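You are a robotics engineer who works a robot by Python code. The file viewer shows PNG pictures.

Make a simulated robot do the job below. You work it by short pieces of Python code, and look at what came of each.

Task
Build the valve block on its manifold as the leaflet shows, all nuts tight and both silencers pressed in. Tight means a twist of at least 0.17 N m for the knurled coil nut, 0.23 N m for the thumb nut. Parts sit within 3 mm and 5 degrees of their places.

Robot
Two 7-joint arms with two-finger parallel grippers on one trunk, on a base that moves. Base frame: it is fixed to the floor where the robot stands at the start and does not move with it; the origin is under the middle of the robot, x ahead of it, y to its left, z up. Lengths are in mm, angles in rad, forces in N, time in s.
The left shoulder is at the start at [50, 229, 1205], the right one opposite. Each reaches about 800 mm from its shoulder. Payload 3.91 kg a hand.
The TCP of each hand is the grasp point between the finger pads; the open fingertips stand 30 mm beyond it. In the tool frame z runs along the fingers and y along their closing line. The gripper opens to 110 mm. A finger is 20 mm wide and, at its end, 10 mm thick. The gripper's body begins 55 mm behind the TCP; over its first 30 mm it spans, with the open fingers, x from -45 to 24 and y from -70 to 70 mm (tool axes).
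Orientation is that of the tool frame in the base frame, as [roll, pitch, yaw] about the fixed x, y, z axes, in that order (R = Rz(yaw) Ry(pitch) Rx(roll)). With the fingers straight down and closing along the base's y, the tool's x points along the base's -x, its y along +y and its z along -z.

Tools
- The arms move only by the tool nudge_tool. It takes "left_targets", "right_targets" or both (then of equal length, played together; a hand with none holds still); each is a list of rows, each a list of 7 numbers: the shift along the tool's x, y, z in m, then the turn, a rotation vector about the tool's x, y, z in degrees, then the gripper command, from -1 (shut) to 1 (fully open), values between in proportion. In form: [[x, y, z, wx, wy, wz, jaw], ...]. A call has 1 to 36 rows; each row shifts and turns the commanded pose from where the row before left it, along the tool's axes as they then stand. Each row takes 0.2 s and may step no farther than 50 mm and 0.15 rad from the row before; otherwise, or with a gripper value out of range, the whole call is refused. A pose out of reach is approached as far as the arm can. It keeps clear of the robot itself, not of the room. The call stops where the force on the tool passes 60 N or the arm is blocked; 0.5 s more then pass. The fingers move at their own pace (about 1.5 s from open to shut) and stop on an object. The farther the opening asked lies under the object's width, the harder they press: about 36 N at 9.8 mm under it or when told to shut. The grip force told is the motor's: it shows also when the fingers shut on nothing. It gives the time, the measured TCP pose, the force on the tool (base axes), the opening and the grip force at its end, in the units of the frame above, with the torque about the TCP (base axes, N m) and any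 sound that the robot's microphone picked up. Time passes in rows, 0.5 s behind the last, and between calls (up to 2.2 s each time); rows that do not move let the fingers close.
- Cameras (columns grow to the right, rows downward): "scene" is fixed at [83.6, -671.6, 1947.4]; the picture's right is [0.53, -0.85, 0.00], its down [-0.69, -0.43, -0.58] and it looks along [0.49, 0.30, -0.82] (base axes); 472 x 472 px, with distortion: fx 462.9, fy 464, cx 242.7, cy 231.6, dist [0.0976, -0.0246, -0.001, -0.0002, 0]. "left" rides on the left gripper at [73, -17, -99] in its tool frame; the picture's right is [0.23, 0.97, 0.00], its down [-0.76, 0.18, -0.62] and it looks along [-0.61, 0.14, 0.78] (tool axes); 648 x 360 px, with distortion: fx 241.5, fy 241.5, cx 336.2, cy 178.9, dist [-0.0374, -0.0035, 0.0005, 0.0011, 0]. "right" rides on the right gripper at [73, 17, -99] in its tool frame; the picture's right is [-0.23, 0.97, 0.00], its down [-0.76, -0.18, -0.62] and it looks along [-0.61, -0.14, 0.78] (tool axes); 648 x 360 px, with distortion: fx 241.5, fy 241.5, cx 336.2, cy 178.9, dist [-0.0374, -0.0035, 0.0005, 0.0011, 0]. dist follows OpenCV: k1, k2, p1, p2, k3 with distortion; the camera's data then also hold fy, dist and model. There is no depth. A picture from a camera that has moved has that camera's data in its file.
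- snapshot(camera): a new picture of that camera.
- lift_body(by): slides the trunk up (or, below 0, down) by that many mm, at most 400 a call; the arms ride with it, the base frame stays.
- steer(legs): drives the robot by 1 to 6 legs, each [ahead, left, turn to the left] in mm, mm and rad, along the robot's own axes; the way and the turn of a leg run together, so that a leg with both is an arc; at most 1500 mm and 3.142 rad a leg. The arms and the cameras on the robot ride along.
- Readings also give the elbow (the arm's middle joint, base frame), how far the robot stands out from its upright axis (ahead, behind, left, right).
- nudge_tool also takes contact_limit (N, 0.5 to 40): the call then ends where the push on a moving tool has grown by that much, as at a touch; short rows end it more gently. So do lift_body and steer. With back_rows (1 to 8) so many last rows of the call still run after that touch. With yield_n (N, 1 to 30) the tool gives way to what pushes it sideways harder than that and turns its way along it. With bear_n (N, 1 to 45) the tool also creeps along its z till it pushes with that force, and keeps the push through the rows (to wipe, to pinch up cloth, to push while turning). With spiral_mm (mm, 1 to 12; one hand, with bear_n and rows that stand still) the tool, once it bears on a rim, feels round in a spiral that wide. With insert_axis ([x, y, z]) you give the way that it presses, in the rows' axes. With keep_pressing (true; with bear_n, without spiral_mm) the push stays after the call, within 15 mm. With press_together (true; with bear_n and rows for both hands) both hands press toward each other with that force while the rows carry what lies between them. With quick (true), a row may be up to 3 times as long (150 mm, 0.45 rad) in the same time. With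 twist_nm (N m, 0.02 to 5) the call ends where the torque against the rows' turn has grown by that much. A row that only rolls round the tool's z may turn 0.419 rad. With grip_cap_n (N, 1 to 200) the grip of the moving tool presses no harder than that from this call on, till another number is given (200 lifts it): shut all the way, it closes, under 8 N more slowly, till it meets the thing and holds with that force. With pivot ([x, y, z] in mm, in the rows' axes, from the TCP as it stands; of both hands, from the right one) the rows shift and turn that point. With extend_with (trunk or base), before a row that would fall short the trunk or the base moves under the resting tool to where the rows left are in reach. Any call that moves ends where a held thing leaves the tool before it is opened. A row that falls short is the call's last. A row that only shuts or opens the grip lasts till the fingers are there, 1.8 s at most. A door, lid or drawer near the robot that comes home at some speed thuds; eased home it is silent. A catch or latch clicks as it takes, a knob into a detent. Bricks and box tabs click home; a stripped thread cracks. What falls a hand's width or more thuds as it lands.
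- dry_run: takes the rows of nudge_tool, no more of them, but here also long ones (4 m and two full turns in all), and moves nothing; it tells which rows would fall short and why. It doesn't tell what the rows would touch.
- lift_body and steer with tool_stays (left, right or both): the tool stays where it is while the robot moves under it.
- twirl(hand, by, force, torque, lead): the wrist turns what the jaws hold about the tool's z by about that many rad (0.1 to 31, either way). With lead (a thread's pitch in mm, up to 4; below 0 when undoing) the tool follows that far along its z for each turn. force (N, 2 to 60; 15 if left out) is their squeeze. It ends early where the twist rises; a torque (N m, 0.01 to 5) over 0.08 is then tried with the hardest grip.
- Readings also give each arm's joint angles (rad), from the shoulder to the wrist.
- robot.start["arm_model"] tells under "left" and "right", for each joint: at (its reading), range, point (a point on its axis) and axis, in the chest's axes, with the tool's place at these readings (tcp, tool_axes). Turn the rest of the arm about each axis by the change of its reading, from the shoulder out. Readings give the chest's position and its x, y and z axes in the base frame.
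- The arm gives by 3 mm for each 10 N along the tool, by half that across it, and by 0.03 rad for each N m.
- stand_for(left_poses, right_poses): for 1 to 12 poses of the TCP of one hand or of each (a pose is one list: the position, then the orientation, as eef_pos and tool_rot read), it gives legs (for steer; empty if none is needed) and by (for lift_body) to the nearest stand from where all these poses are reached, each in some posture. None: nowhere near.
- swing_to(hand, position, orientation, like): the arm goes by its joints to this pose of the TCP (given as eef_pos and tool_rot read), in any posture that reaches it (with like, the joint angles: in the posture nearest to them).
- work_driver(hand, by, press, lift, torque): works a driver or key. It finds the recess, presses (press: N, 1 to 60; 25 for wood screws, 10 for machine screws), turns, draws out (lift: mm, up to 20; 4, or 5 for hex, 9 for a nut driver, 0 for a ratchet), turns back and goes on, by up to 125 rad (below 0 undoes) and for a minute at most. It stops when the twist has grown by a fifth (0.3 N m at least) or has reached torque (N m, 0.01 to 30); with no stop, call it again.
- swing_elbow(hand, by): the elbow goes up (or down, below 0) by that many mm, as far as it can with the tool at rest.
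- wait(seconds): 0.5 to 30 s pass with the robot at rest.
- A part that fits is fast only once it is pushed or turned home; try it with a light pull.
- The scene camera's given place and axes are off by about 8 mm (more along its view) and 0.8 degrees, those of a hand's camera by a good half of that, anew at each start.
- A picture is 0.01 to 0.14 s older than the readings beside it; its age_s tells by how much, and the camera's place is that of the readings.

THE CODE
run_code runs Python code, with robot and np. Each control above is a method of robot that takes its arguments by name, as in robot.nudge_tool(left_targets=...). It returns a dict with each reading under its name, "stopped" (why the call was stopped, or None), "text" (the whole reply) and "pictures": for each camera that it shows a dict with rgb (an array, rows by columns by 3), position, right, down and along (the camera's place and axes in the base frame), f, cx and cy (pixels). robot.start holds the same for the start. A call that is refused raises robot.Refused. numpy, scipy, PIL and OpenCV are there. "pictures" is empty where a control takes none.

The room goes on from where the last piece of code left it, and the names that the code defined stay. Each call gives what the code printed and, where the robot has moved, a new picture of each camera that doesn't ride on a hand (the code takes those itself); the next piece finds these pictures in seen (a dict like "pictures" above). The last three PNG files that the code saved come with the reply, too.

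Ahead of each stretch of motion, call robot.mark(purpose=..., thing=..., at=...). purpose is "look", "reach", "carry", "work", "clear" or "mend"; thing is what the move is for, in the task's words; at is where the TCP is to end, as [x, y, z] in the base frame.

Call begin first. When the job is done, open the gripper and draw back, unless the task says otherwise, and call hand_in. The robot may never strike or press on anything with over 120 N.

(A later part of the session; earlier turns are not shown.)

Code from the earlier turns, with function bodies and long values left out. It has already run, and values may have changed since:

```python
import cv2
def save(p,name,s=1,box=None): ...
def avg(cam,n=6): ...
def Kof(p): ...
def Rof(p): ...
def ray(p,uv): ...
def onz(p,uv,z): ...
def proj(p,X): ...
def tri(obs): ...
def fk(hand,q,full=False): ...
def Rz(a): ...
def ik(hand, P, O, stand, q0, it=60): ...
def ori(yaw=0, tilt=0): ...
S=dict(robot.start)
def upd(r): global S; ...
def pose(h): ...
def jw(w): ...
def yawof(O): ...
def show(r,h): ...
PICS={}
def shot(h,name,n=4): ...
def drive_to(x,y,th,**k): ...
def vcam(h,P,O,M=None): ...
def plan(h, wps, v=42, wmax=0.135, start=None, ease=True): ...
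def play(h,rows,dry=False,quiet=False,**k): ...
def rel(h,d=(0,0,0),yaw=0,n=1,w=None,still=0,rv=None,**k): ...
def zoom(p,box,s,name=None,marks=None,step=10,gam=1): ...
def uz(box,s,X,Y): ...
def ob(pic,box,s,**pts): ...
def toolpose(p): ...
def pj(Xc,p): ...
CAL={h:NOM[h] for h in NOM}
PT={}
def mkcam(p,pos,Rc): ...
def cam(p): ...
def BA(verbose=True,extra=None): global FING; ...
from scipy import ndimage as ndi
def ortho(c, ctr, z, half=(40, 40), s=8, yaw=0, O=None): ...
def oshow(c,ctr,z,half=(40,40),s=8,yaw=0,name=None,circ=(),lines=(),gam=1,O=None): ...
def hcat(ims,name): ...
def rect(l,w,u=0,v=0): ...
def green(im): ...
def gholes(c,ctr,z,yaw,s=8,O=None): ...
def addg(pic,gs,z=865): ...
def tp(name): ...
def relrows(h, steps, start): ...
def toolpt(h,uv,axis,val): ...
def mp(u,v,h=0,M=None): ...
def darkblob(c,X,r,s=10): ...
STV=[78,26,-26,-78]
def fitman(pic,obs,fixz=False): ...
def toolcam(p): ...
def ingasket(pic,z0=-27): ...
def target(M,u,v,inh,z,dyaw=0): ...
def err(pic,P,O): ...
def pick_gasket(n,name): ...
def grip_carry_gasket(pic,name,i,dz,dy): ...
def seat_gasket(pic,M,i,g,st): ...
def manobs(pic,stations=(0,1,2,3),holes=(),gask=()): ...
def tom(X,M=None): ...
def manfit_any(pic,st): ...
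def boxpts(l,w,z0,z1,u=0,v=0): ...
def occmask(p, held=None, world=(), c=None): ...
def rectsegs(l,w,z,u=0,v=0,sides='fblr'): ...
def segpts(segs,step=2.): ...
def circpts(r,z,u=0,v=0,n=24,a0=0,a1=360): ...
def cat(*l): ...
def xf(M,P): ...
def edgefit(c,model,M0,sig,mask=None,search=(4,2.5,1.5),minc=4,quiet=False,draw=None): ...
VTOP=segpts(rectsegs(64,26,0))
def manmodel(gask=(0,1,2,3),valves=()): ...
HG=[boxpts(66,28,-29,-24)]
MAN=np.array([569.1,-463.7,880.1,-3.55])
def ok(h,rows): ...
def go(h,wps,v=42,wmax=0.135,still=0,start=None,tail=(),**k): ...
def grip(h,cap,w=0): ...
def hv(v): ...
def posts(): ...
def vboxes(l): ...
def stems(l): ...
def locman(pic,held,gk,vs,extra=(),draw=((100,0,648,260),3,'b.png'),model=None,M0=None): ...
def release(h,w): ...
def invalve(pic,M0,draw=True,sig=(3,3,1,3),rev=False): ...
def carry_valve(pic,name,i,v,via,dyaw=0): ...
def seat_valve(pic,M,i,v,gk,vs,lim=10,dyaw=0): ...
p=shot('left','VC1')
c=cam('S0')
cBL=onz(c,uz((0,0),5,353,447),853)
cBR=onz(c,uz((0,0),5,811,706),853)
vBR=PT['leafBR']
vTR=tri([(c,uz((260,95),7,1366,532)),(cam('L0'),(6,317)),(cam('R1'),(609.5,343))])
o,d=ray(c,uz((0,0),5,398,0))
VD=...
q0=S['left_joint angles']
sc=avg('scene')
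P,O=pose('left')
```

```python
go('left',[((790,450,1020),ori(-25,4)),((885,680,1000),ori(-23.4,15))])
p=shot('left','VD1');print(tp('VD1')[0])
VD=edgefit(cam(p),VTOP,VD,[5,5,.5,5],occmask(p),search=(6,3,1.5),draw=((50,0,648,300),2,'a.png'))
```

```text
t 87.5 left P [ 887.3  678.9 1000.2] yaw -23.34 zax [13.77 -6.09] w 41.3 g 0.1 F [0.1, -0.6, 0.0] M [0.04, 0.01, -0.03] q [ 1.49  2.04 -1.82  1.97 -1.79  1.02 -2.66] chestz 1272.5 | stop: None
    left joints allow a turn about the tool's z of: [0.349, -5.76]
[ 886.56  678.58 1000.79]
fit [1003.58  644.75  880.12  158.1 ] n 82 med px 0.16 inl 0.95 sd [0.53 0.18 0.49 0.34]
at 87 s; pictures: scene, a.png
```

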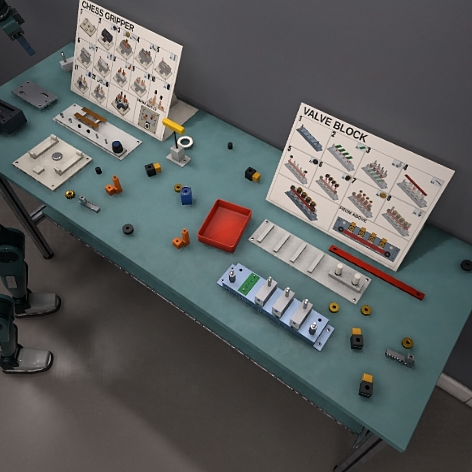

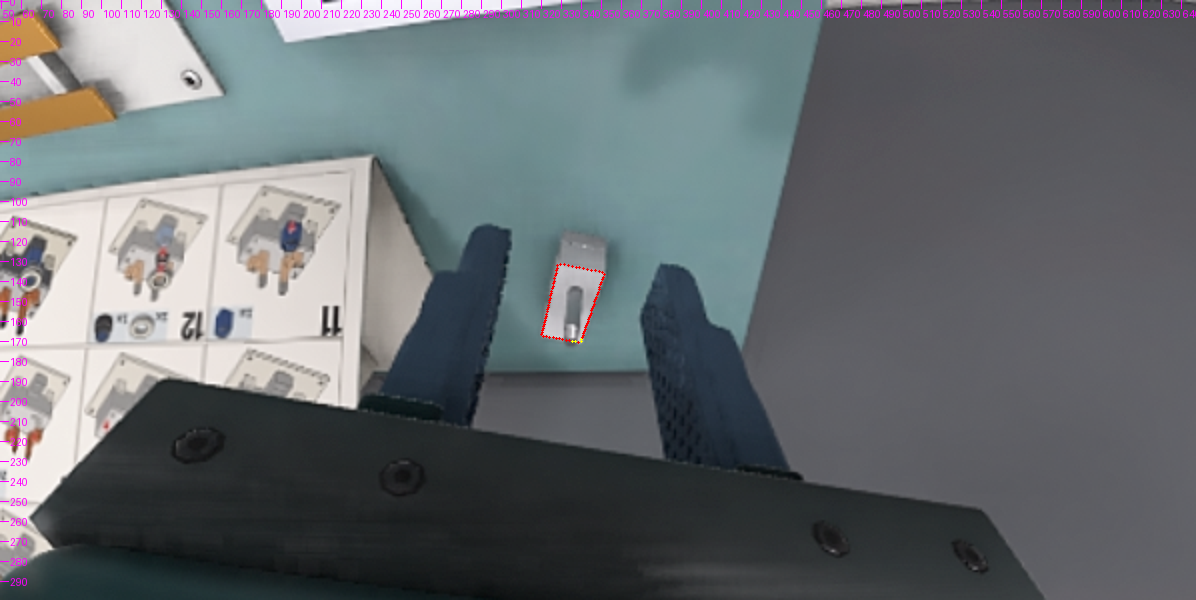

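```python
c=cam('VD1');print('leaf corner',onz(c,uz((50,0),2,375,156),853),'edge ray',[onz(c,uz((50,0),2,360,400),z).round() for z in(900,920,940)])
a=VD[3]-180;dirv=Rz(np.radians(a))[:,0];G0=np.array([VD[0],VD[1],889.5])-3*dirv
def toolcam(p,tilt=None):
    p=PICS[p] if isinstance(p,str) else p
    F=ori(0,p.get('tilt',0) if tilt is None else tilt);t,Rm=CAL[p['hand']];return mkcam(p,F@t,F@Rm)
def occmask(p,held=None,world=(),c=None):
    m=np.zeros((360,648),np.uint8);t0=toolcam(p,0);tc=toolcam(p);w=p['w']
    B=[(t0,boxpts(21,11.5,-31,0,0,s*(w/2+5.2))) for s in(-1,1)]+[(t0,boxpts(21,17,-1,50,0,s*(w/2+8))) for s in(-1,1)]+[(tc,b) for b in (held or [])]
    for k,b in B: cv2.fillConvexPoly(m,cv2.convexHull(proj(k,b).round().astype(np.int32)),1)
    for b in world:
        if ((b-c['position'])@Rof(c))[:,2].min()>20 and np.abs(proj(c,b)).max()<1500: cv2.fillConvexPoly(m,cv2.convexHull(proj(c,b).round().astype(np.int32)),1)
    poly=[(128,186),(545,250),(590,325),(648,360),(0,360),(62,255)] if p['hand']=='left' else [(160,234),(494,191),(536,260),(600,360),(60,360),(122,295)]
    cv2.fillPoly(m,[np.array(poly,np.int32)],1)
    return ndi.binary_dilation(m,iterations=2)
go('left',[(G0-45*dirv+[0,0,70],ori(a,15)),(G0-12*dirv+[0,0,35],ori(a,15))],start=tp('VD1'),v=35)
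p=shot('left','VD2');print(tp('VD2')[0])
VD=edgefit(cam(p),VTOP,VD,[5,5,.5,5],occmask(p),search=(5,3,1.5),draw=((50,0,648,300),2,'a.png'))
```

```text
leaf corner [907.89 557.78 853.  ] edge ray [array([1065.,  474.,  900.]), array([1034.,  500.,  920.]), array([1004.,  525.,  940.])]
t 88.9 left P [986.6 650.9 925.6] yaw -21.97 zax [13.85 -5.32] w 41.3 g 0.0 F [0.1, 0.1, 0.1] M [-0.04, 0.01, 0.01] q [ 1.42  1.63 -1.98  1.44 -1.6   0.77 -2.76] chestz 1272.5 | stop: None
    left joints allow a turn about the tool's z of: [0.175, -5.76]
[986.88 650.8  925.48]
fit [1002.55  644.44  881.85  157.94] n 77 med px 0.21 inl 0.87 sd [0.36 0.09 0.45 0.21]
at 89 s; pictures: scene, a.png
```

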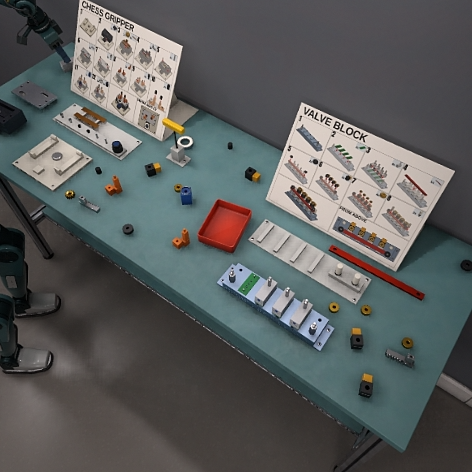

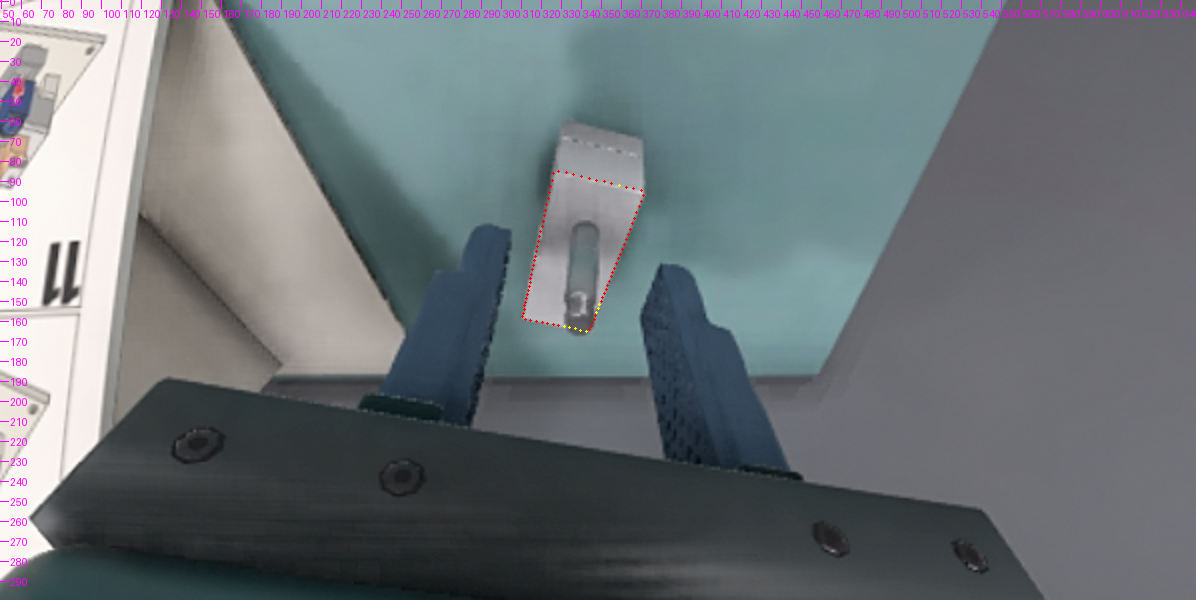

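```python
a=VD[3]-180;dirv=Rz(np.radians(a))[:,0];G0=np.array([VD[0],VD[1],890.5])-1*dirv
go('left',[(G0,ori(a,15))],start=tp('VD2'),v=20,contact_limit=10)
p=shot('left','VD3');p['tilt']=15;Pn,On=tp('VD3');print(Pn)
d=Rz(-np.radians(a))@(VD[:3]-Pn);v0=invalve('VD3',[d[0],d[1],d[2],0],False,rev=True,sig=(3,3,.7,2))
grip('left',30)
p=shot('left','VD4');p['tilt']=15;v=invalve('VD4',[v0[0],0,v0[2],0],True,rev=True,sig=(3,.2,.5,.3));print(tp('VD4'))
assert 24<S['left_width']<27
P,O=pose('left')
robot.mark(purpose='carry',thing='fourth valve',at=[574,-386,921])
go('left',[(P-12*dirv+[0,0,40],None),(P-110*dirv+[0,0,115],None),((770,450,1030),ori(40,15)),((620,240,1030),ori(110,15))])
```

```text
t 90.9 left P [1003.5  645.9  888.2] yaw -22.00 zax [13.52 -5.56] w 41.3 g 0.0 F [0.4, 0.6, -0.2] M [0.03, 0.03, 0.02] q [ 1.34  1.5  -2.03  1.29 -1.46  0.65 -2.84] chestz 1272.5 | stop: None
    left joints allow a turn about the tool's z of: [0.175, -5.76]
[1002.92  645.09  888.74]
fit [ 1.83  0.75 -9.31 -0.17] n 89 med px 0.15 inl 0.91 sd [0.17 0.07 0.25 0.15]
t 91.9 left P [1003.5  646.1  888.4] yaw -22.00 zax [13.52 -5.56] w 25.9 g 27.1 F [0.0, 0.9, -0.7] M [0.0, 0.01, -0.02] q [ 1.34  1.5  -2.03  1.29 -1.46  0.65 -2.84] chestz 1272.5 | stop: None
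    left joints allow a turn about the tool's z of: [0.175, -5.76]
fit [ 1.76 -0.06 -9.37  0.03] n 55 med px 0.16 inl 0.95 sd [0.18 0.14 0.28 0.23]
(array([1002.93,  645.25,  888.95]), array([[-0.9 ,  0.37,  0.24],
       [ 0.36,  0.93, -0.1 ],
       [-0.25, -0.  , -0.97]]))
t 97.0 left P [ 619.2  240.1 1030.4] yaw 109.53 zax [-4.71 13.84] w 25.9 g 27.5 F [-0.7, -0.4, -1.4] M [0.02, 0.0, 0.0] q [ 1.48  0.44 -1.63  1.59 -1.47  1.66  0.83] chestz 1271.3 | stop: None
    left joints allow a turn about the tool's z of: [3.84, -2.094]
at 97 s; pictures: scene, a.png
```

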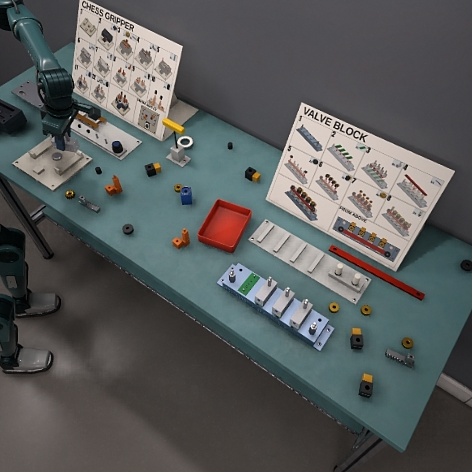

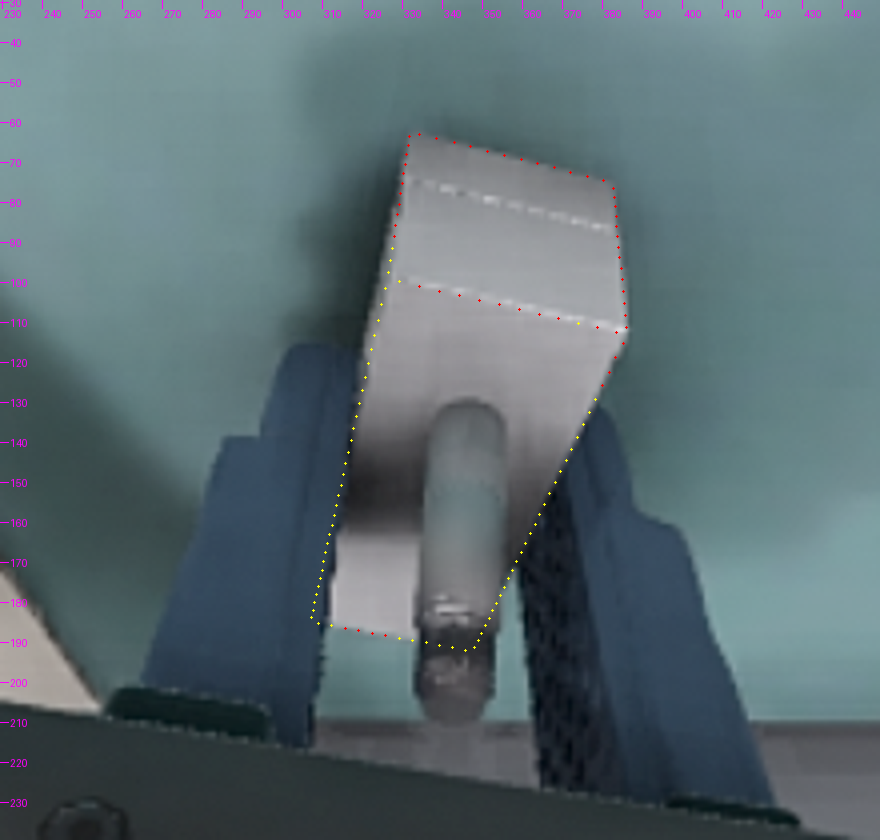

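```python
for st in [(228,-570,0.6,1272),(228,-590,0.65,1272)]:
  print(st)
  for hand,n,P,y,t in [('left','D',(574,-386,921),176.5,15),('left','tn1',(548,0,882),90,0),('left','postL',(558,-343,950),120,0),('right','bar',(798,-650,882),-93,0),('right','bar',(798,-650,882),87,0),('right','barpl',(551,-470,945),-93.5,0),('right','barpl',(551,-470,1000),-93.5,0),('right','tn2',(942,-840,882),-60,0),('right','postR',(544,-583,950),-90,0),('right','postR',(544,-583,1000),-90,0)]:
    q,e,a,el=ik(hand,P,ori(y,t),st,S[hand+'_joint angles']);print(hand,n,y,q,round(e),round(a,2),el.round())
```

```text
(228, -570, 0.6, 1272)
left D 176.5 [ 1.33 -0.02 -1.81  1.28 -1.57  1.48  0.67] 0 0.0 [ 402. -206. 1194.]
left tn1 90 [ 1.22  0.51 -1.59  0.82 -1.67  1.23 -1.84] 0 0.0 [ 282.  -94. 1175.]
left postL 120 [ 1.4   0.25 -1.79  1.67 -1.77  1.33 -0.18] 0 0.0 [ 354. -135. 1215.]
right bar -93 [ 0.84  1.13 -1.25  1.6  -1.89  1.24 -0.44] 0 0.0 [ 648. -889. 1176.]
right bar 87 [ 1.35  1.12 -1.94  1.6  -1.7   1.01 -2.98] 0 0.54 [ 673. -871. 1232.]
right barpl -93.5 [ 1.28  0.62 -1.76  2.13 -1.96  1.4   0.65] 0 0.0 [ 699. -725. 1194.]
right barpl -93.5 [ 1.46  0.63 -1.76  2.2  -1.79  1.42  0.68] 0 0.0 [ 707. -722. 1240.]
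right tn2 -60 [ 0.94  1.06 -1.22  0.67 -1.59  1.21 -1.93] 0 0.0 [ 662. -866. 1178.]
right postR -90 [ 1.01  1.02 -1.58  2.45 -2.14  1.49  0.48] 0 0.0 [ 667. -855. 1176.]
right postR -90 [ 1.23  1.04 -1.61  2.49 -1.95  1.52  0.53] 11 0.03 [ 679. -851. 1213.]
(228, -590, 0.65, 1272)
left D 176.5 [ 1.33 -0.05 -1.81  1.23 -1.58  1.49  0.59] 0 0.0 [ 388. -224. 1194.]
left tn1 90 [ 1.23  0.35 -1.57  0.55 -1.65  1.24 -2.01] 0 0.0 [ 300. -138. 1172.]
left postL 120 [ 1.4   0.23 -1.78  1.62 -1.76  1.33 -0.27] 0 0.0 [ 337. -154. 1214.]
right bar -93 [ 0.81  1.15 -1.22  1.62 -1.89  1.23 -0.39] 0 0.0 [ 660. -895. 1178.]
right bar 87 [ 1.35  1.15 -1.93  1.62 -1.71  1.01 -2.98] 0 0.5 [ 684. -877. 1233.]
right barpl -93.5 [ 1.29  0.62 -1.75  2.1  -1.95  1.4   0.68] 0 0.0 [ 706. -721. 1194.]
right barpl -93.5 [ 1.46  0.63 -1.76  2.18 -1.79  1.42  0.71] 0 0.0 [ 714. -717. 1240.]
right tn2 -60 [ 0.87  1.13 -1.18  0.77 -1.59  1.2  -1.85] 0 0.0 [ 666. -887. 1182.]
right postR -90 [ 1.03  1.01 -1.6   2.44 -2.13  1.48  0.54] 0 0.0 [ 683. -847. 1177.]
right postR -90 [ 1.24  1.02 -1.63  2.49 -1.94  1.52  0.59] 8 0.02 [ 694. -842. 1214.]
at 97 s; pictures: none, as the robot has not moved
```

```python
drive_to(222,-580,0.58)
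vD=np.array([v[0],0,v[2],0])
def target(M,u,v,inh,z,dyaw=0,tilt=0):
    a=M[3]+dyaw-inh[3];P=mp(u,v,M=M)-Rz(np.radians(a))@np.array([inh[0],inh[1],0]);P[2]=z;return P,ori(a,tilt)
Pt,Ot=target(MAN,0,78,vD,MAN[2]+15+30-vD[2],180,14.8)
go('left',[(Pt+[0,8,70],ori(172,14.8)),(Pt+[0,0,35],Ot),(Pt,Ot)])
p=shot('left','VD5');p['tilt']=14.8
M=locman('VD5',hv(vD),(),(1,2,3));err('VD5',*target(M,0,78,vD,M[2]+31.5-vD[2],180,14.8));v2=invalve('VD5',vD,True,rev=True,sig=(3,.2,.5,.3))
```

```text
time: 107.8
left_eef_pos: [523.6, -280.4, 1031.5]
left_tool_rot: [-3.141, 0.258, 0.234]
left_ft_force: [-0.1, 0.0, -1.7]
left_wrist_torque: [-0.01, 0.01, 0.0]
left_width: 25.9
left_grip_force: 28.1
left_joint angles: [1.478, 0.438, -1.627, 1.59, -1.468, 1.655, 0.827]
left_elbow: [311.5, -119.2, 1244.7]
right_eef_pos: [715.4, -798.0, 1205.0]
right_tool_rot: [3.141, -0.001, -2.579]
right_ft_force: [0.1, 0.1, -0.2]
right_wrist_torque: [0.01, -0.03, -0.01]
right_width: 109.8
right_grip_force: 0.0
right_joint angles: [0.747, 1.695, -0.396, 1.993, -1.335, 1.854, -2.752]
right_elbow: [534.4, -1018.9, 1306.5]
trunk travel left (down, up): [-492.0, 11.0]
robot x, y, heading: [210.9, -589.4, 0.567]
stands out: [554.0, 295.0, 403.0, 599.0]
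chest position: [208.7, -589.1, 1270.5]
chest axes: [[0.8448, 0.5351, 0.0002], [-0.5351, 0.8448, -0.0003], [-0.0003, 0.0001, 1.0]]
cut short: leg 1
t 109.4 left P [ 574.  -386.5  932.7] yaw 176.43 zax [-14.76   0.78] w 25.9 g 28.0 F [0.2, -0.3, -1.5] M [0.0, -0.01, 0.04] q [ 1.32  0.03 -1.74  1.25 -1.61  1.54  0.62] chestz 1270.5 | stop: None
    left joints allow a turn about the tool's z of: [3.491, -2.443]
fit [ 569.82 -464.28  880.38   -3.57] n 102 med px 0.12 inl 0.99 sd [0.08 0.1  0.17 0.03]
to go [  1.83   0.41 -11.14] rot [ 0.12 -0.2   0.04]
fit [ 1.14 -0.15 -9.05  0.24] n 59 med px 0.28 inl 0.86 sd [0.24 0.24 0.39 0.43]
at 109 s; pictures: scene, b.png, a.png
```

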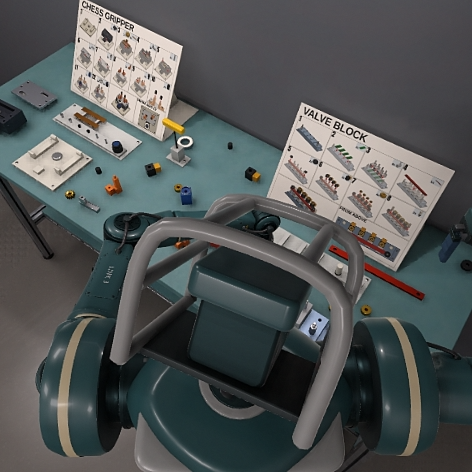

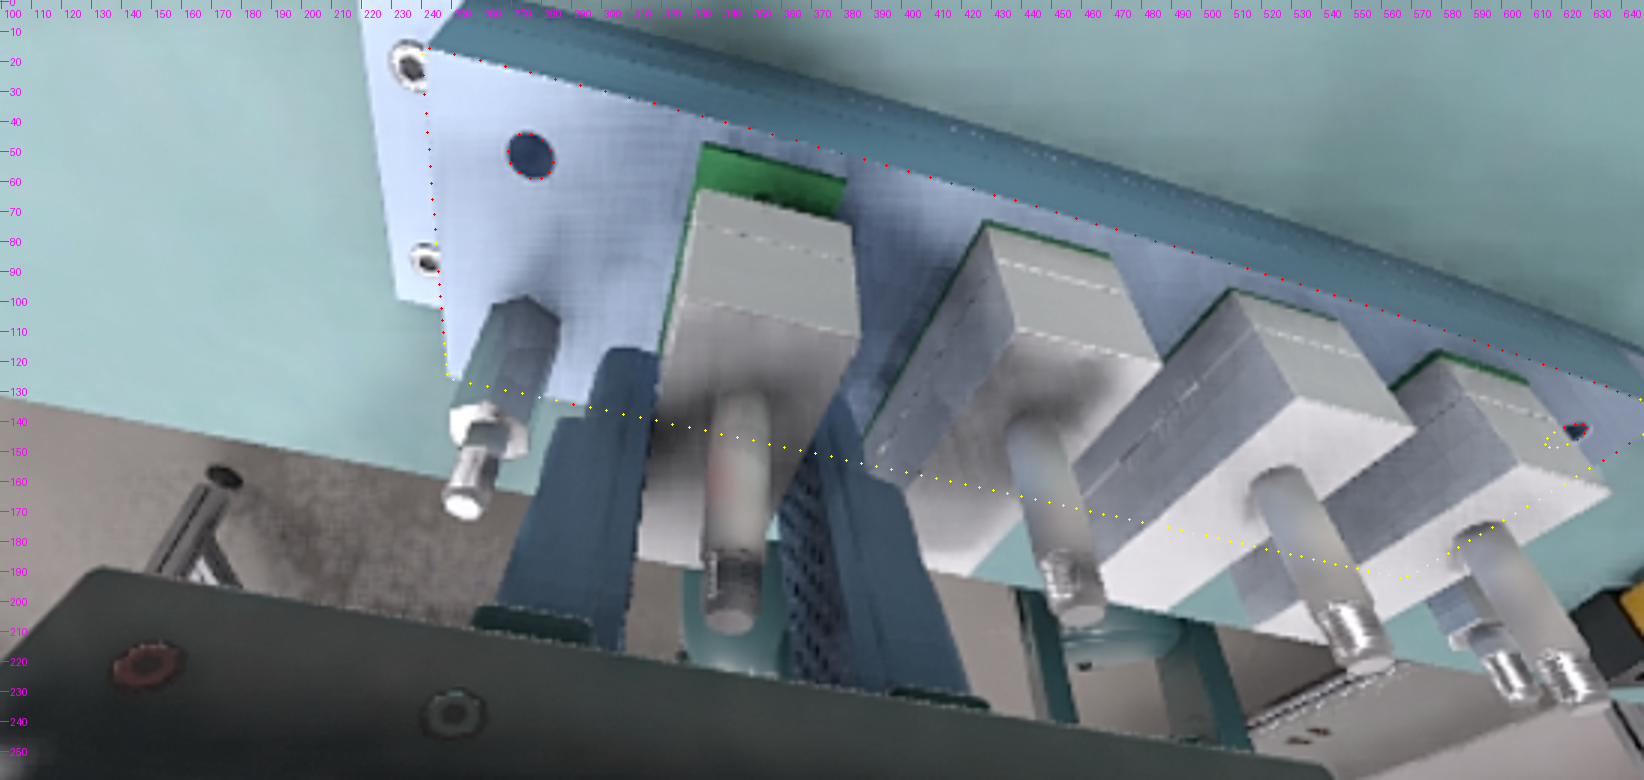

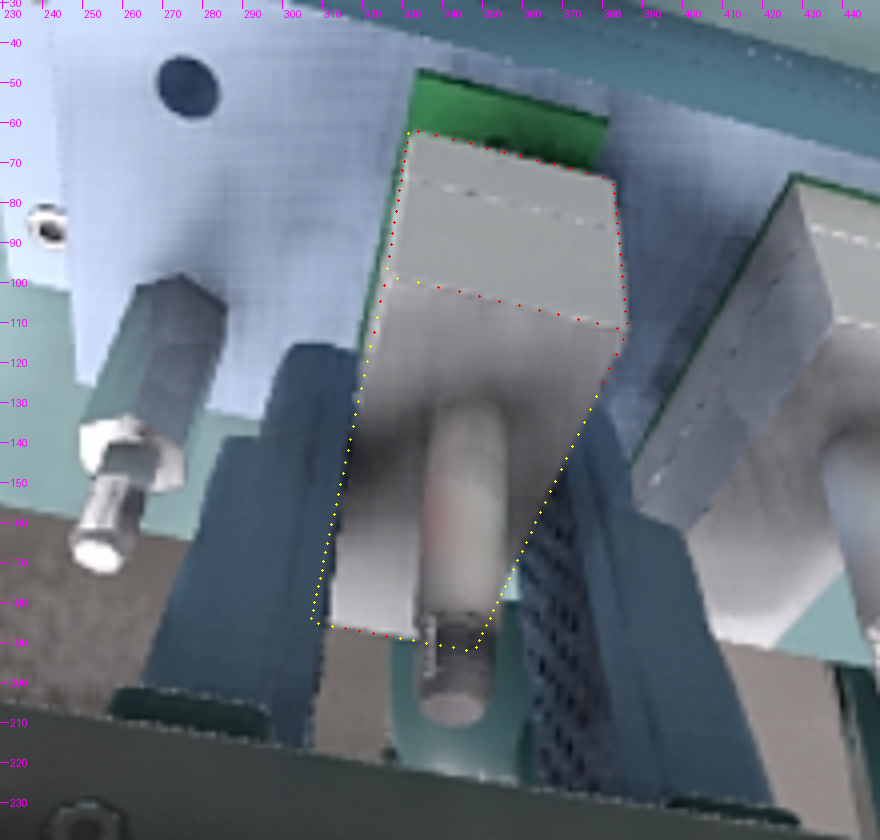

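```python
vD=np.array([1.55,0,-9.37,0])
Pt,Ot=target(M,0,78,vD,M[2]+31.5-vD[2],180,14.8);Pn,On=tp('VD5')
r=play('left',relrows('left',[([Pt[0],Pt[1],Pn[2]],Ot,None,1),(None,None,None,1),(Pt-[0,0,2.5],Ot,None,5)],tp('VD5')),contact_limit=10)
p=shot('left','VD6');p['tilt']=14.8;M2=locman('VD6',hv(vD),(),(1,2,3),M0=M);err('VD6',*target(M2,0,78,vD,M2[2]+31.5-vD[2],180,14.8))
save(shot('right','R2'),'r.png',2)
```

```text
t 111.2 left P [ 577.6 -386.1  931.2] yaw 176.42 zax [-14.57   1.21] w 25.9 g 27.6 F [0.1, 0.2, 0.9] M [0.05, 0.02, -0.02] q [ 1.32  0.02 -1.74  1.23 -1.61  1.54  0.61] chestz 1270.4 | stop: stopped in row 7 (left hand): the force on the tool changed by as much as was asked; the commanded pose now lies on the row's line, as far along as the tool got
    left joints allow a turn about the tool's z of: [3.491, -2.443] / stopped in row 7 (left hand): the force on the tool changed by as much as was asked; the commanded pose now lies on the row's line, as far along as the tool got
fit [ 569.34 -463.5   881.11   -3.57] n 104 med px 0.14 inl 0.95 sd [0.08 0.1  0.16 0.03]
to go [-1.53  0.32 -9.41] rot [-0.22  0.07 -0.02]
at 111 s; pictures: scene, b.png, r.png
```

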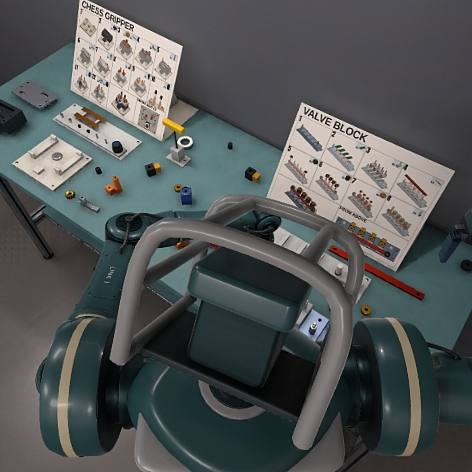

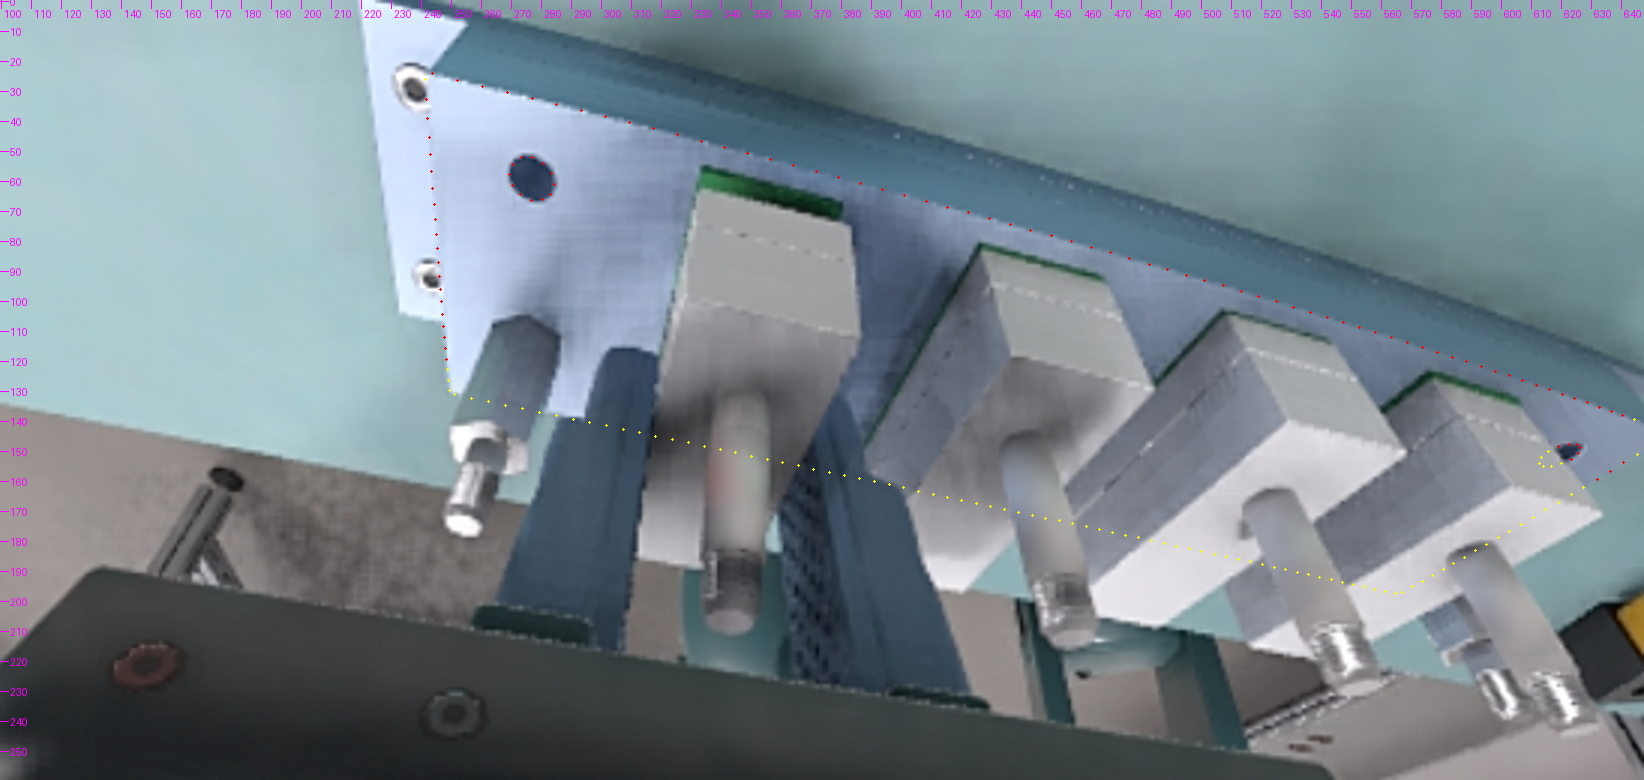

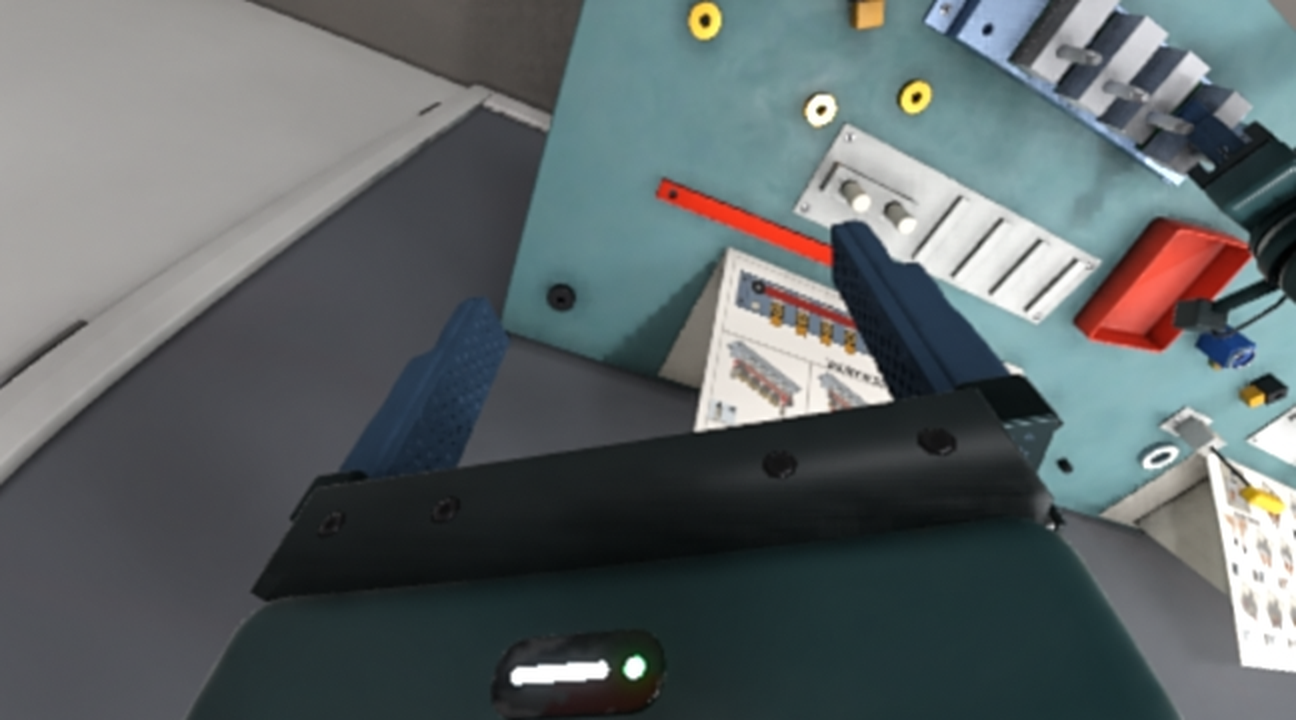

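```python
Pn,On=tp('VD6')
r=play('left',relrows('left',[(Pn+[-1.15,.25,.8],On,None,1),(None,None,None,1),(Pn+[-1.15,.25,-12],On,None,5)],tp('VD6')),contact_limit=10)
p=shot('left','VD7');p['tilt']=14.8;M2=locman('VD7',hv(vD),(),(1,2,3),M0=M);err('VD7',*target(M2,0,78,vD,M2[2]+31.5-vD[2],180,14.8))
```

```text
t 113.4 left P [ 576.  -385.8  921.7] yaw 176.45 zax [-14.63   1.1 ] w 25.9 g 27.4 F [-2.8, -0.4, 0.6] M [-0.07, 0.02, 0.02] q [ 1.3   0.02 -1.75  1.22 -1.62  1.52  0.6 ] chestz 1270.4 | stop: stopped in row 7 (left hand): the force on the tool changed by as much as was asked; the commanded pose now lies on the row's line, as far along as the tool got
    left joints allow a turn about the tool's z of: [3.491, -2.443] / stopped in row 7 (left hand): the force on the tool changed by as much as was asked; the commanded pose now lies on the row's line, as far along as the tool got
fit [ 569.91 -463.89  879.88   -3.52] n 99 med px 0.16 inl 0.96 sd [0.09 0.1  0.17 0.03]
to go [-0.15 -0.22 -0.94] rot [-0.15  0.02  0.04]
at 113 s; pictures: scene, b.png
```

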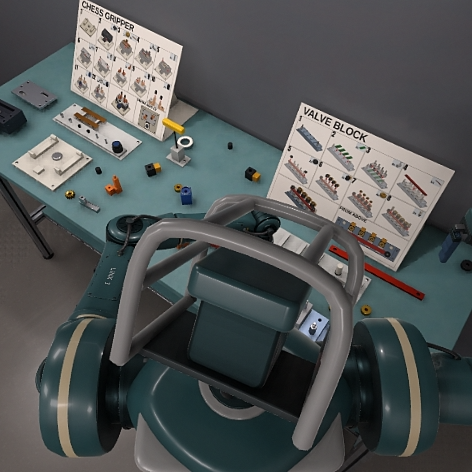

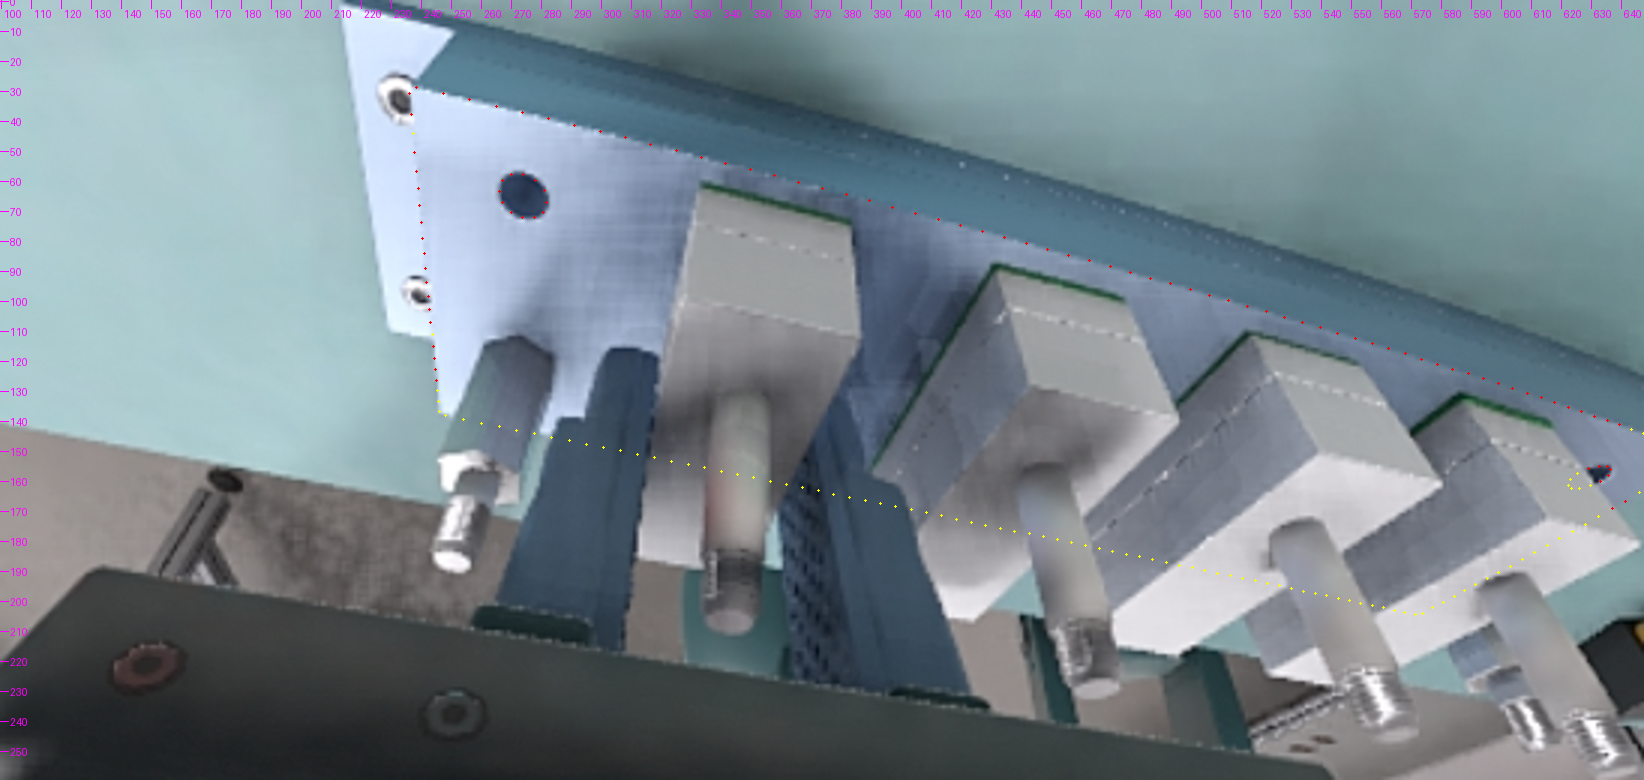

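```python
def anchor(pic,M):
    P,O=tp(pic);R=Rz(np.radians(MAN[3]-M[3]));PICS[pic]['adj']=(MAN[:3]+R@(P-M[:3]),R@O)
def manmodel(gask=(0,1,2,3),valves=()):
    l=[segpts(rectsegs(72,276,0,sides='fb'),4),segpts(rectsegs(72,276,0,sides='lr'),3),circpts(4,0,22,120,12),circpts(4,0,22,-120,12)]
    l+=[segpts(rectsegs(64,26,2,0,STV[i]),3) for i in gask]+[segpts(rectsegs(64,26,32,0,STV[i]),3) for i in valves]
    return cat(*l)
for pic,held,gk,vs in [('L7',HG,(),()),('L9',HG,(),()),('Lchs',HG,(0,1,2),()),('Lch',HG,(0,1,2),()),('VA3h',hv([0,0,-9]),(0,1,2),()),('VD5',hv(vD),(),(1,2,3)),('VD7',hv(vD),(),(1,2,3)),('VC3',hv([-2,0,-8]),(0,),(2,3)),('VB2h',hv([0,0,-8]),(0,1),(3,))]:
    anchor(pic,locman(pic,held,gk,vs,draw=None))
X,e=tri([(cam('L7'),uz((230,50),6,1251,714)),(cam('L9'),uz((230,50),6,1266,793)),(cam('VD5'),uz((230,30),4,97,556)),(cam('VD7'),uz((100,0),3,454,560))]);print('postL',tom(X),e)
X,e=tri([(cam('Lchs'),uz((230,50),5,57,470)),(cam('VA3h'),uz((230,30),5,145,431)),(cam('VB2h'),uz((100,0),3,1158,640))]);print('postR',tom(X),e)
X,e=tri([(cam('VB2h'),uz((100,0),3,1131,630)),(cam('VD7'),uz((100,0),3,1620,762))]);print('stem4',tom(X),e)
X,e=tri([(cam('VC3'),proj(cam('VC3'),mp(14,-26,70))[0])]*1+[(cam('VD5'),uz((100,0),3,1370,660))]);print(tom(X),e)
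hcat([oshow(pic,mp(-18,s*120),MAN[2]+32,(22,22),10,MAN[3],circ=[(0,0,4),(0,0,8)],gam=.7) for pic,s in [('Lchs',-1),('VD7',1),('L9',1)]],'a.png')
hcat([oshow(pic,PT['barL'],858,(25,25),10,-3,circ=[(0,0,4.5)],gam=.7) for pic in ['L3','L4','La']],'b.png')
zoom(PICS['R2'],(260,0,580,170),5,'c.png')
```

```text
fit [ 570.01 -462.33  879.83   -3.58] n 103 med px 0.15 inl 0.97 sd [0.09 0.3  0.21 0.03]
fit [ 569.32 -463.1   879.78   -3.54] n 104 med px 0.14 inl 0.96 sd [0.09 0.32 0.19 0.03]
fit [ 569.05 -463.68  879.97   -3.56] n 213 med px 0.22 inl 0.89 sd [0.07 0.12 0.13 0.03]
fit [ 568.81 -463.73  879.68   -3.62] n 219 med px 0.23 inl 0.91 sd [0.06 0.11 0.12 0.03]
fit [ 569.25 -463.43  879.69   -3.48] n 251 med px 0.25 inl 0.80 sd [0.06 0.1  0.12 0.03]
fit [ 569.82 -464.28  880.38   -3.57] n 102 med px 0.12 inl 0.99 sd [0.08 0.1  0.17 0.03]
fit [ 569.9  -463.87  879.86   -3.52] n 100 med px 0.15 inl 0.95 sd [0.09 0.1  0.16 0.03]
fit [ 568.92 -463.74  880.54   -3.55] n 157 med px 0.21 inl 0.88 sd [0.05 0.09 0.1  0.03]
fit [ 570.02 -463.82  879.74   -3.56] n 240 med px 0.26 inl 0.82 sd [0.05 0.07 0.11 0.03]
postL [-16.36 119.51  49.72] [1.24, 0.29, 0.8, 0.47]
postR [ -15.31 -120.1    49.22] [0.17, 0.15, 0.32]
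stem4 [  4.37 -93.94  66.6 ] [3.51, 3.51]
[ 14.42 -26.27  69.83] [0.21, 0.21]
at 113 s; pictures: a.png, b.png, c.png
```

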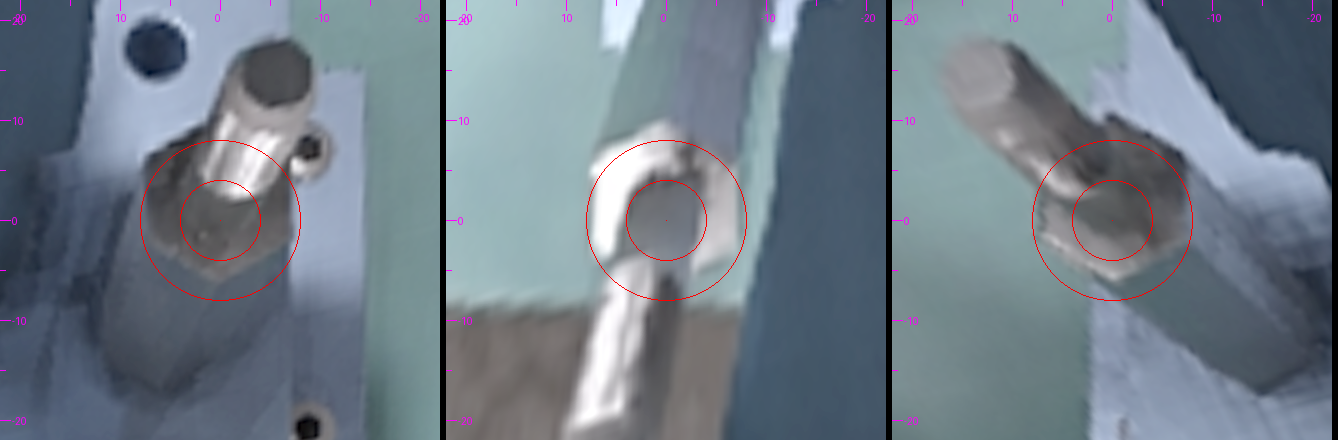

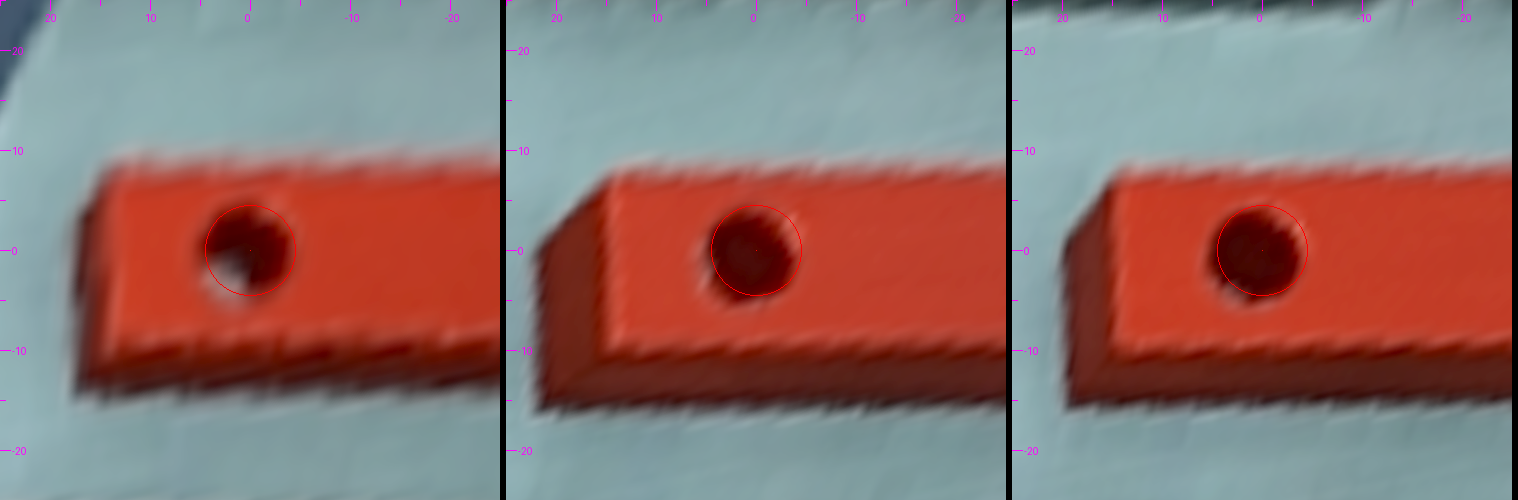

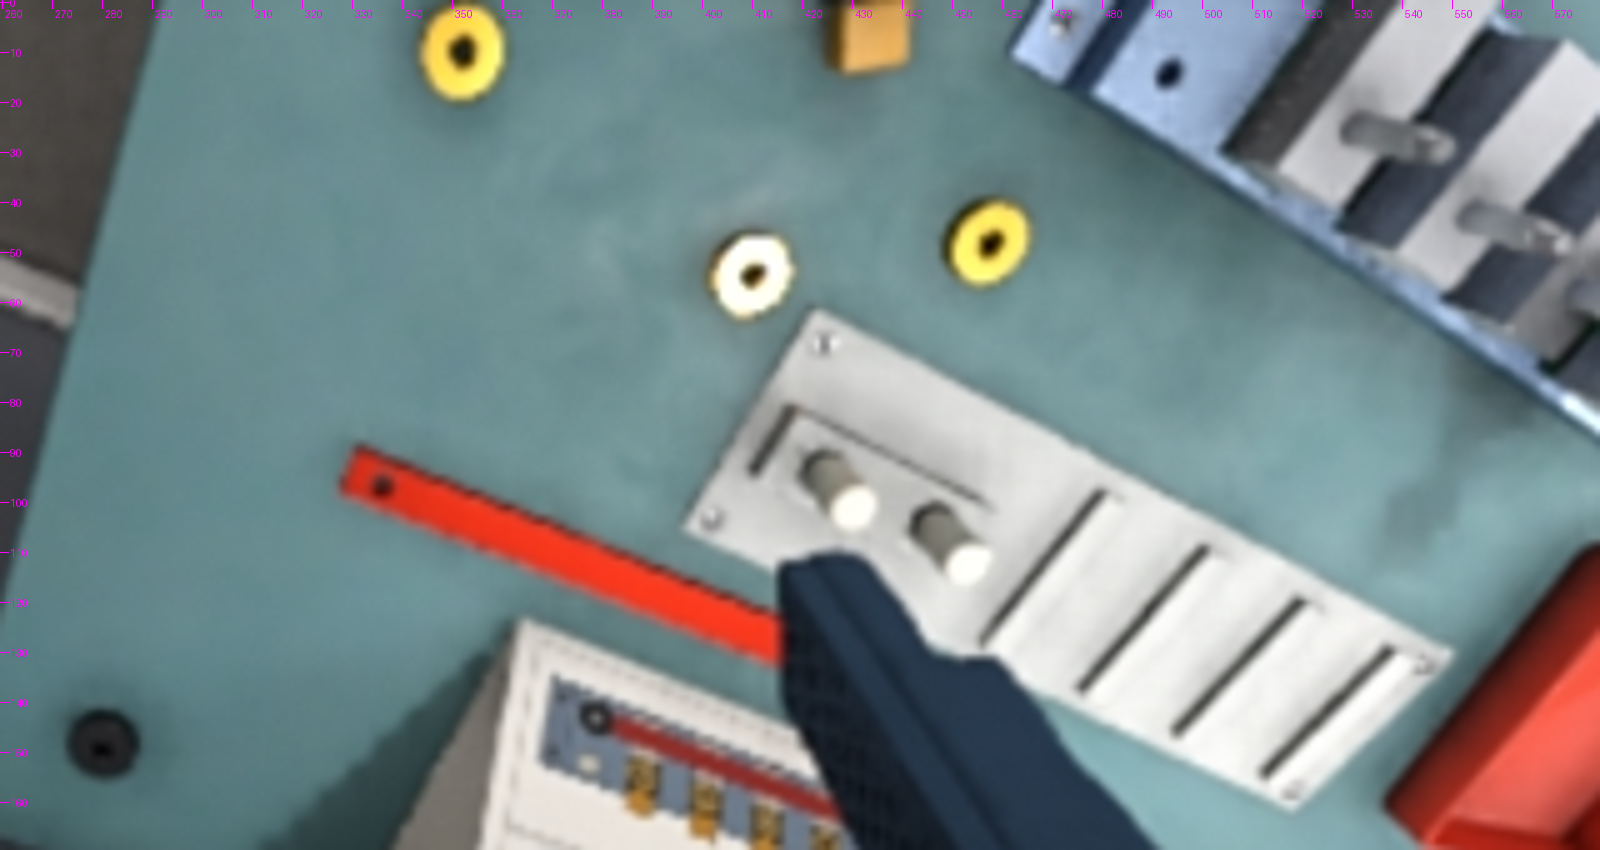

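```python
ob('R2',(260,0),5,nut4=(462,51),nut3=(753,275),nut2=(990,244),holeR=(1169,73),rFR=(817,308),rBR=(681,526),rFL=(1456,652),s2=(853,508),s1=(967,565),barR=(382,487),leafBR=(524,618),ltnR=(596,717),lsR=(590,766),tn2=(102,748),mBR=(1090,92))
ob('VB2h',(100,0),3,holeR=(1151,362),c3=(1521,421),c4=(1445,689),nut2=(1317,56))
ob('VD5',(100,0),3,holeL=(532,156))
ob('Lch',(130,20),3,holeR=(418,373),nut2=(387,510))
ob('VA3h',(100,0),3,c3=(101,357),holeL=(1375,582),holeR=(528,404),nut2=(495,541))
ob('Lc',(0,0),2,rFR=(155,52),rFL=(1258,291),s2=(168,330),s1=(392,367),nut2=(38,44))
keep={k:PICS[k]['adj'] for k in ['L7','L9','Lchs','VD7','VC3']}
BA()
for k in ['tn1','tn2','nut1','nut2','nut3','nut4','c1','c2','c3','c4','s1','s2','barL','barR','holeL','holeR','rBR','leafBR']: print(k,PT[k].round(1),end='; ')
hcat([oshow('VB1',PT['tn1'],864,(25,25),9,circ=[(0,0,4),(0,0,15)]),oshow('VB1',PT['nut1'],859,(25,25),9,circ=[(0,0,4),(0,0,12)]),oshow('VC1',PT['c2'],880,(25,40),9,circ=[(0,0,4.5)])],'a.png')
```

```text
left [-5.14  0.5   3.09  6.12 -4.08  0.63] [0.27 0.19 0.52 0.95 1.28 0.9 ]
right [  5.     6.15  -7.67   1.   -10.62  -7.18] [0.35 0.29 0.61 1.16 1.34 1.02]
scene [ -1.26   0.45  -1.59 -11.67   9.99   5.  ] finger [-0.31  0.88 -0.33]
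L0 [ 0.41  0.58  0.15  1.18 -0.56  1.52]
L1 [-0.03  0.39 -0.69 -0.04  0.57  0.35]
L2 [-0.39 -0.15 -0.33 -0.12  0.47 -0.23]
L3 [ 0.33 -0.17  0.19 -0.02 -0.15 -0.46]
L4 [-0.01  0.16 -0.25  0.23  0.04  0.13]
L6 [ 0.07  0.33 -0.09  0.9  -0.01  0.34]
Lc [ 0.12  0.86  0.65 -0.48 -0.32 -1.49]
Lch [ 0.24 -0.5   0.35 -0.2  -0.19 -0.04]
R0 [-0.19  0.05  0.39 -0.08 -0.33 -0.05]
R1 [ 0.11 -0.14 -0.3  -0.75  0.63  0.46]
R2 [-0.2  -0.06  0.02  0.67  0.26  0.08]
VA3h [-0.01 -0.94  0.07 -0.32 -0.15 -0.4 ]
VB1 [-0.19 -0.16 -0.36 -0.05 -0.19  0.54]
VB2h [ 0.03 -0.3   0.08  0.19 -0.27 -0.46]
VC1 [-0.12  0.07  0.01  0.02  0.03 -0.03]
VD5 [-0.16 -0.02  0.08  0.01  0.03  0.03]
L0 rms 0.36 []
L1 rms 0.29 []
L2 rms 0.16 []
L3 rms 0.17 []
L4 rms 0.09 []
L6 rms 0.13 []
Lc rms 60.91 [('nut2', np.float64(136.2))]
Lch rms 0.17 []
R0 rms 0.62 [('c3', np.float64(1.5)), ('nut1', np.float64(1.0))]
R1 rms 0.31 []
R2 rms 0.46 []
S0 rms 0.32 []
VA3h rms 0.23 []
VB1 rms 0.32 []
VB2h rms 0.32 []
VC1 rms 0.05 []
VD5 rms 0.05 []
f [[-0.1, -0.1], [-0.3, -0.3], [0.7, -0.3], [-0.4, -0.6], [0.3, 0.3], [-0.1, 0.3], [-0.4, 0.2], [-0.2, -0.3], [0.2, -0.2], [-0.1, 0.3], [0.1, 0.2]]
tn1 [549.    0.5 865.9]; tn2 [ 942.6 -841.1  863.5]; nut1 [751.6 -25.  857.7]; nut2 [ 645.3 -599.4  858.9]; nut3 [ 681.5 -669.9  859.2]; nut4 [ 655.3 -787.8  859.1]; c1 [758.2  87.  876.1]; c2 [ 909.7 -183.1  877.8]; c3 [ 587.4 -684.9  879.1]; c4 [ 495.8 -746.8  878.7]; s1 [ 733.3 -564.8  905.6]; s2 [ 729.9 -614.9  905.6]; barL [ 804.3 -523.9  857.2]; barR [ 793.5 -764.7  857.9]; holeL [ 598.8 -346.1  879.7]; holeR [ 584.  -585.6  878.8]; rBR [ 772.8 -647.4  853.2]; leafBR [ 828.6 -691.2  854.9];
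at 113 s; pictures: a.png
```

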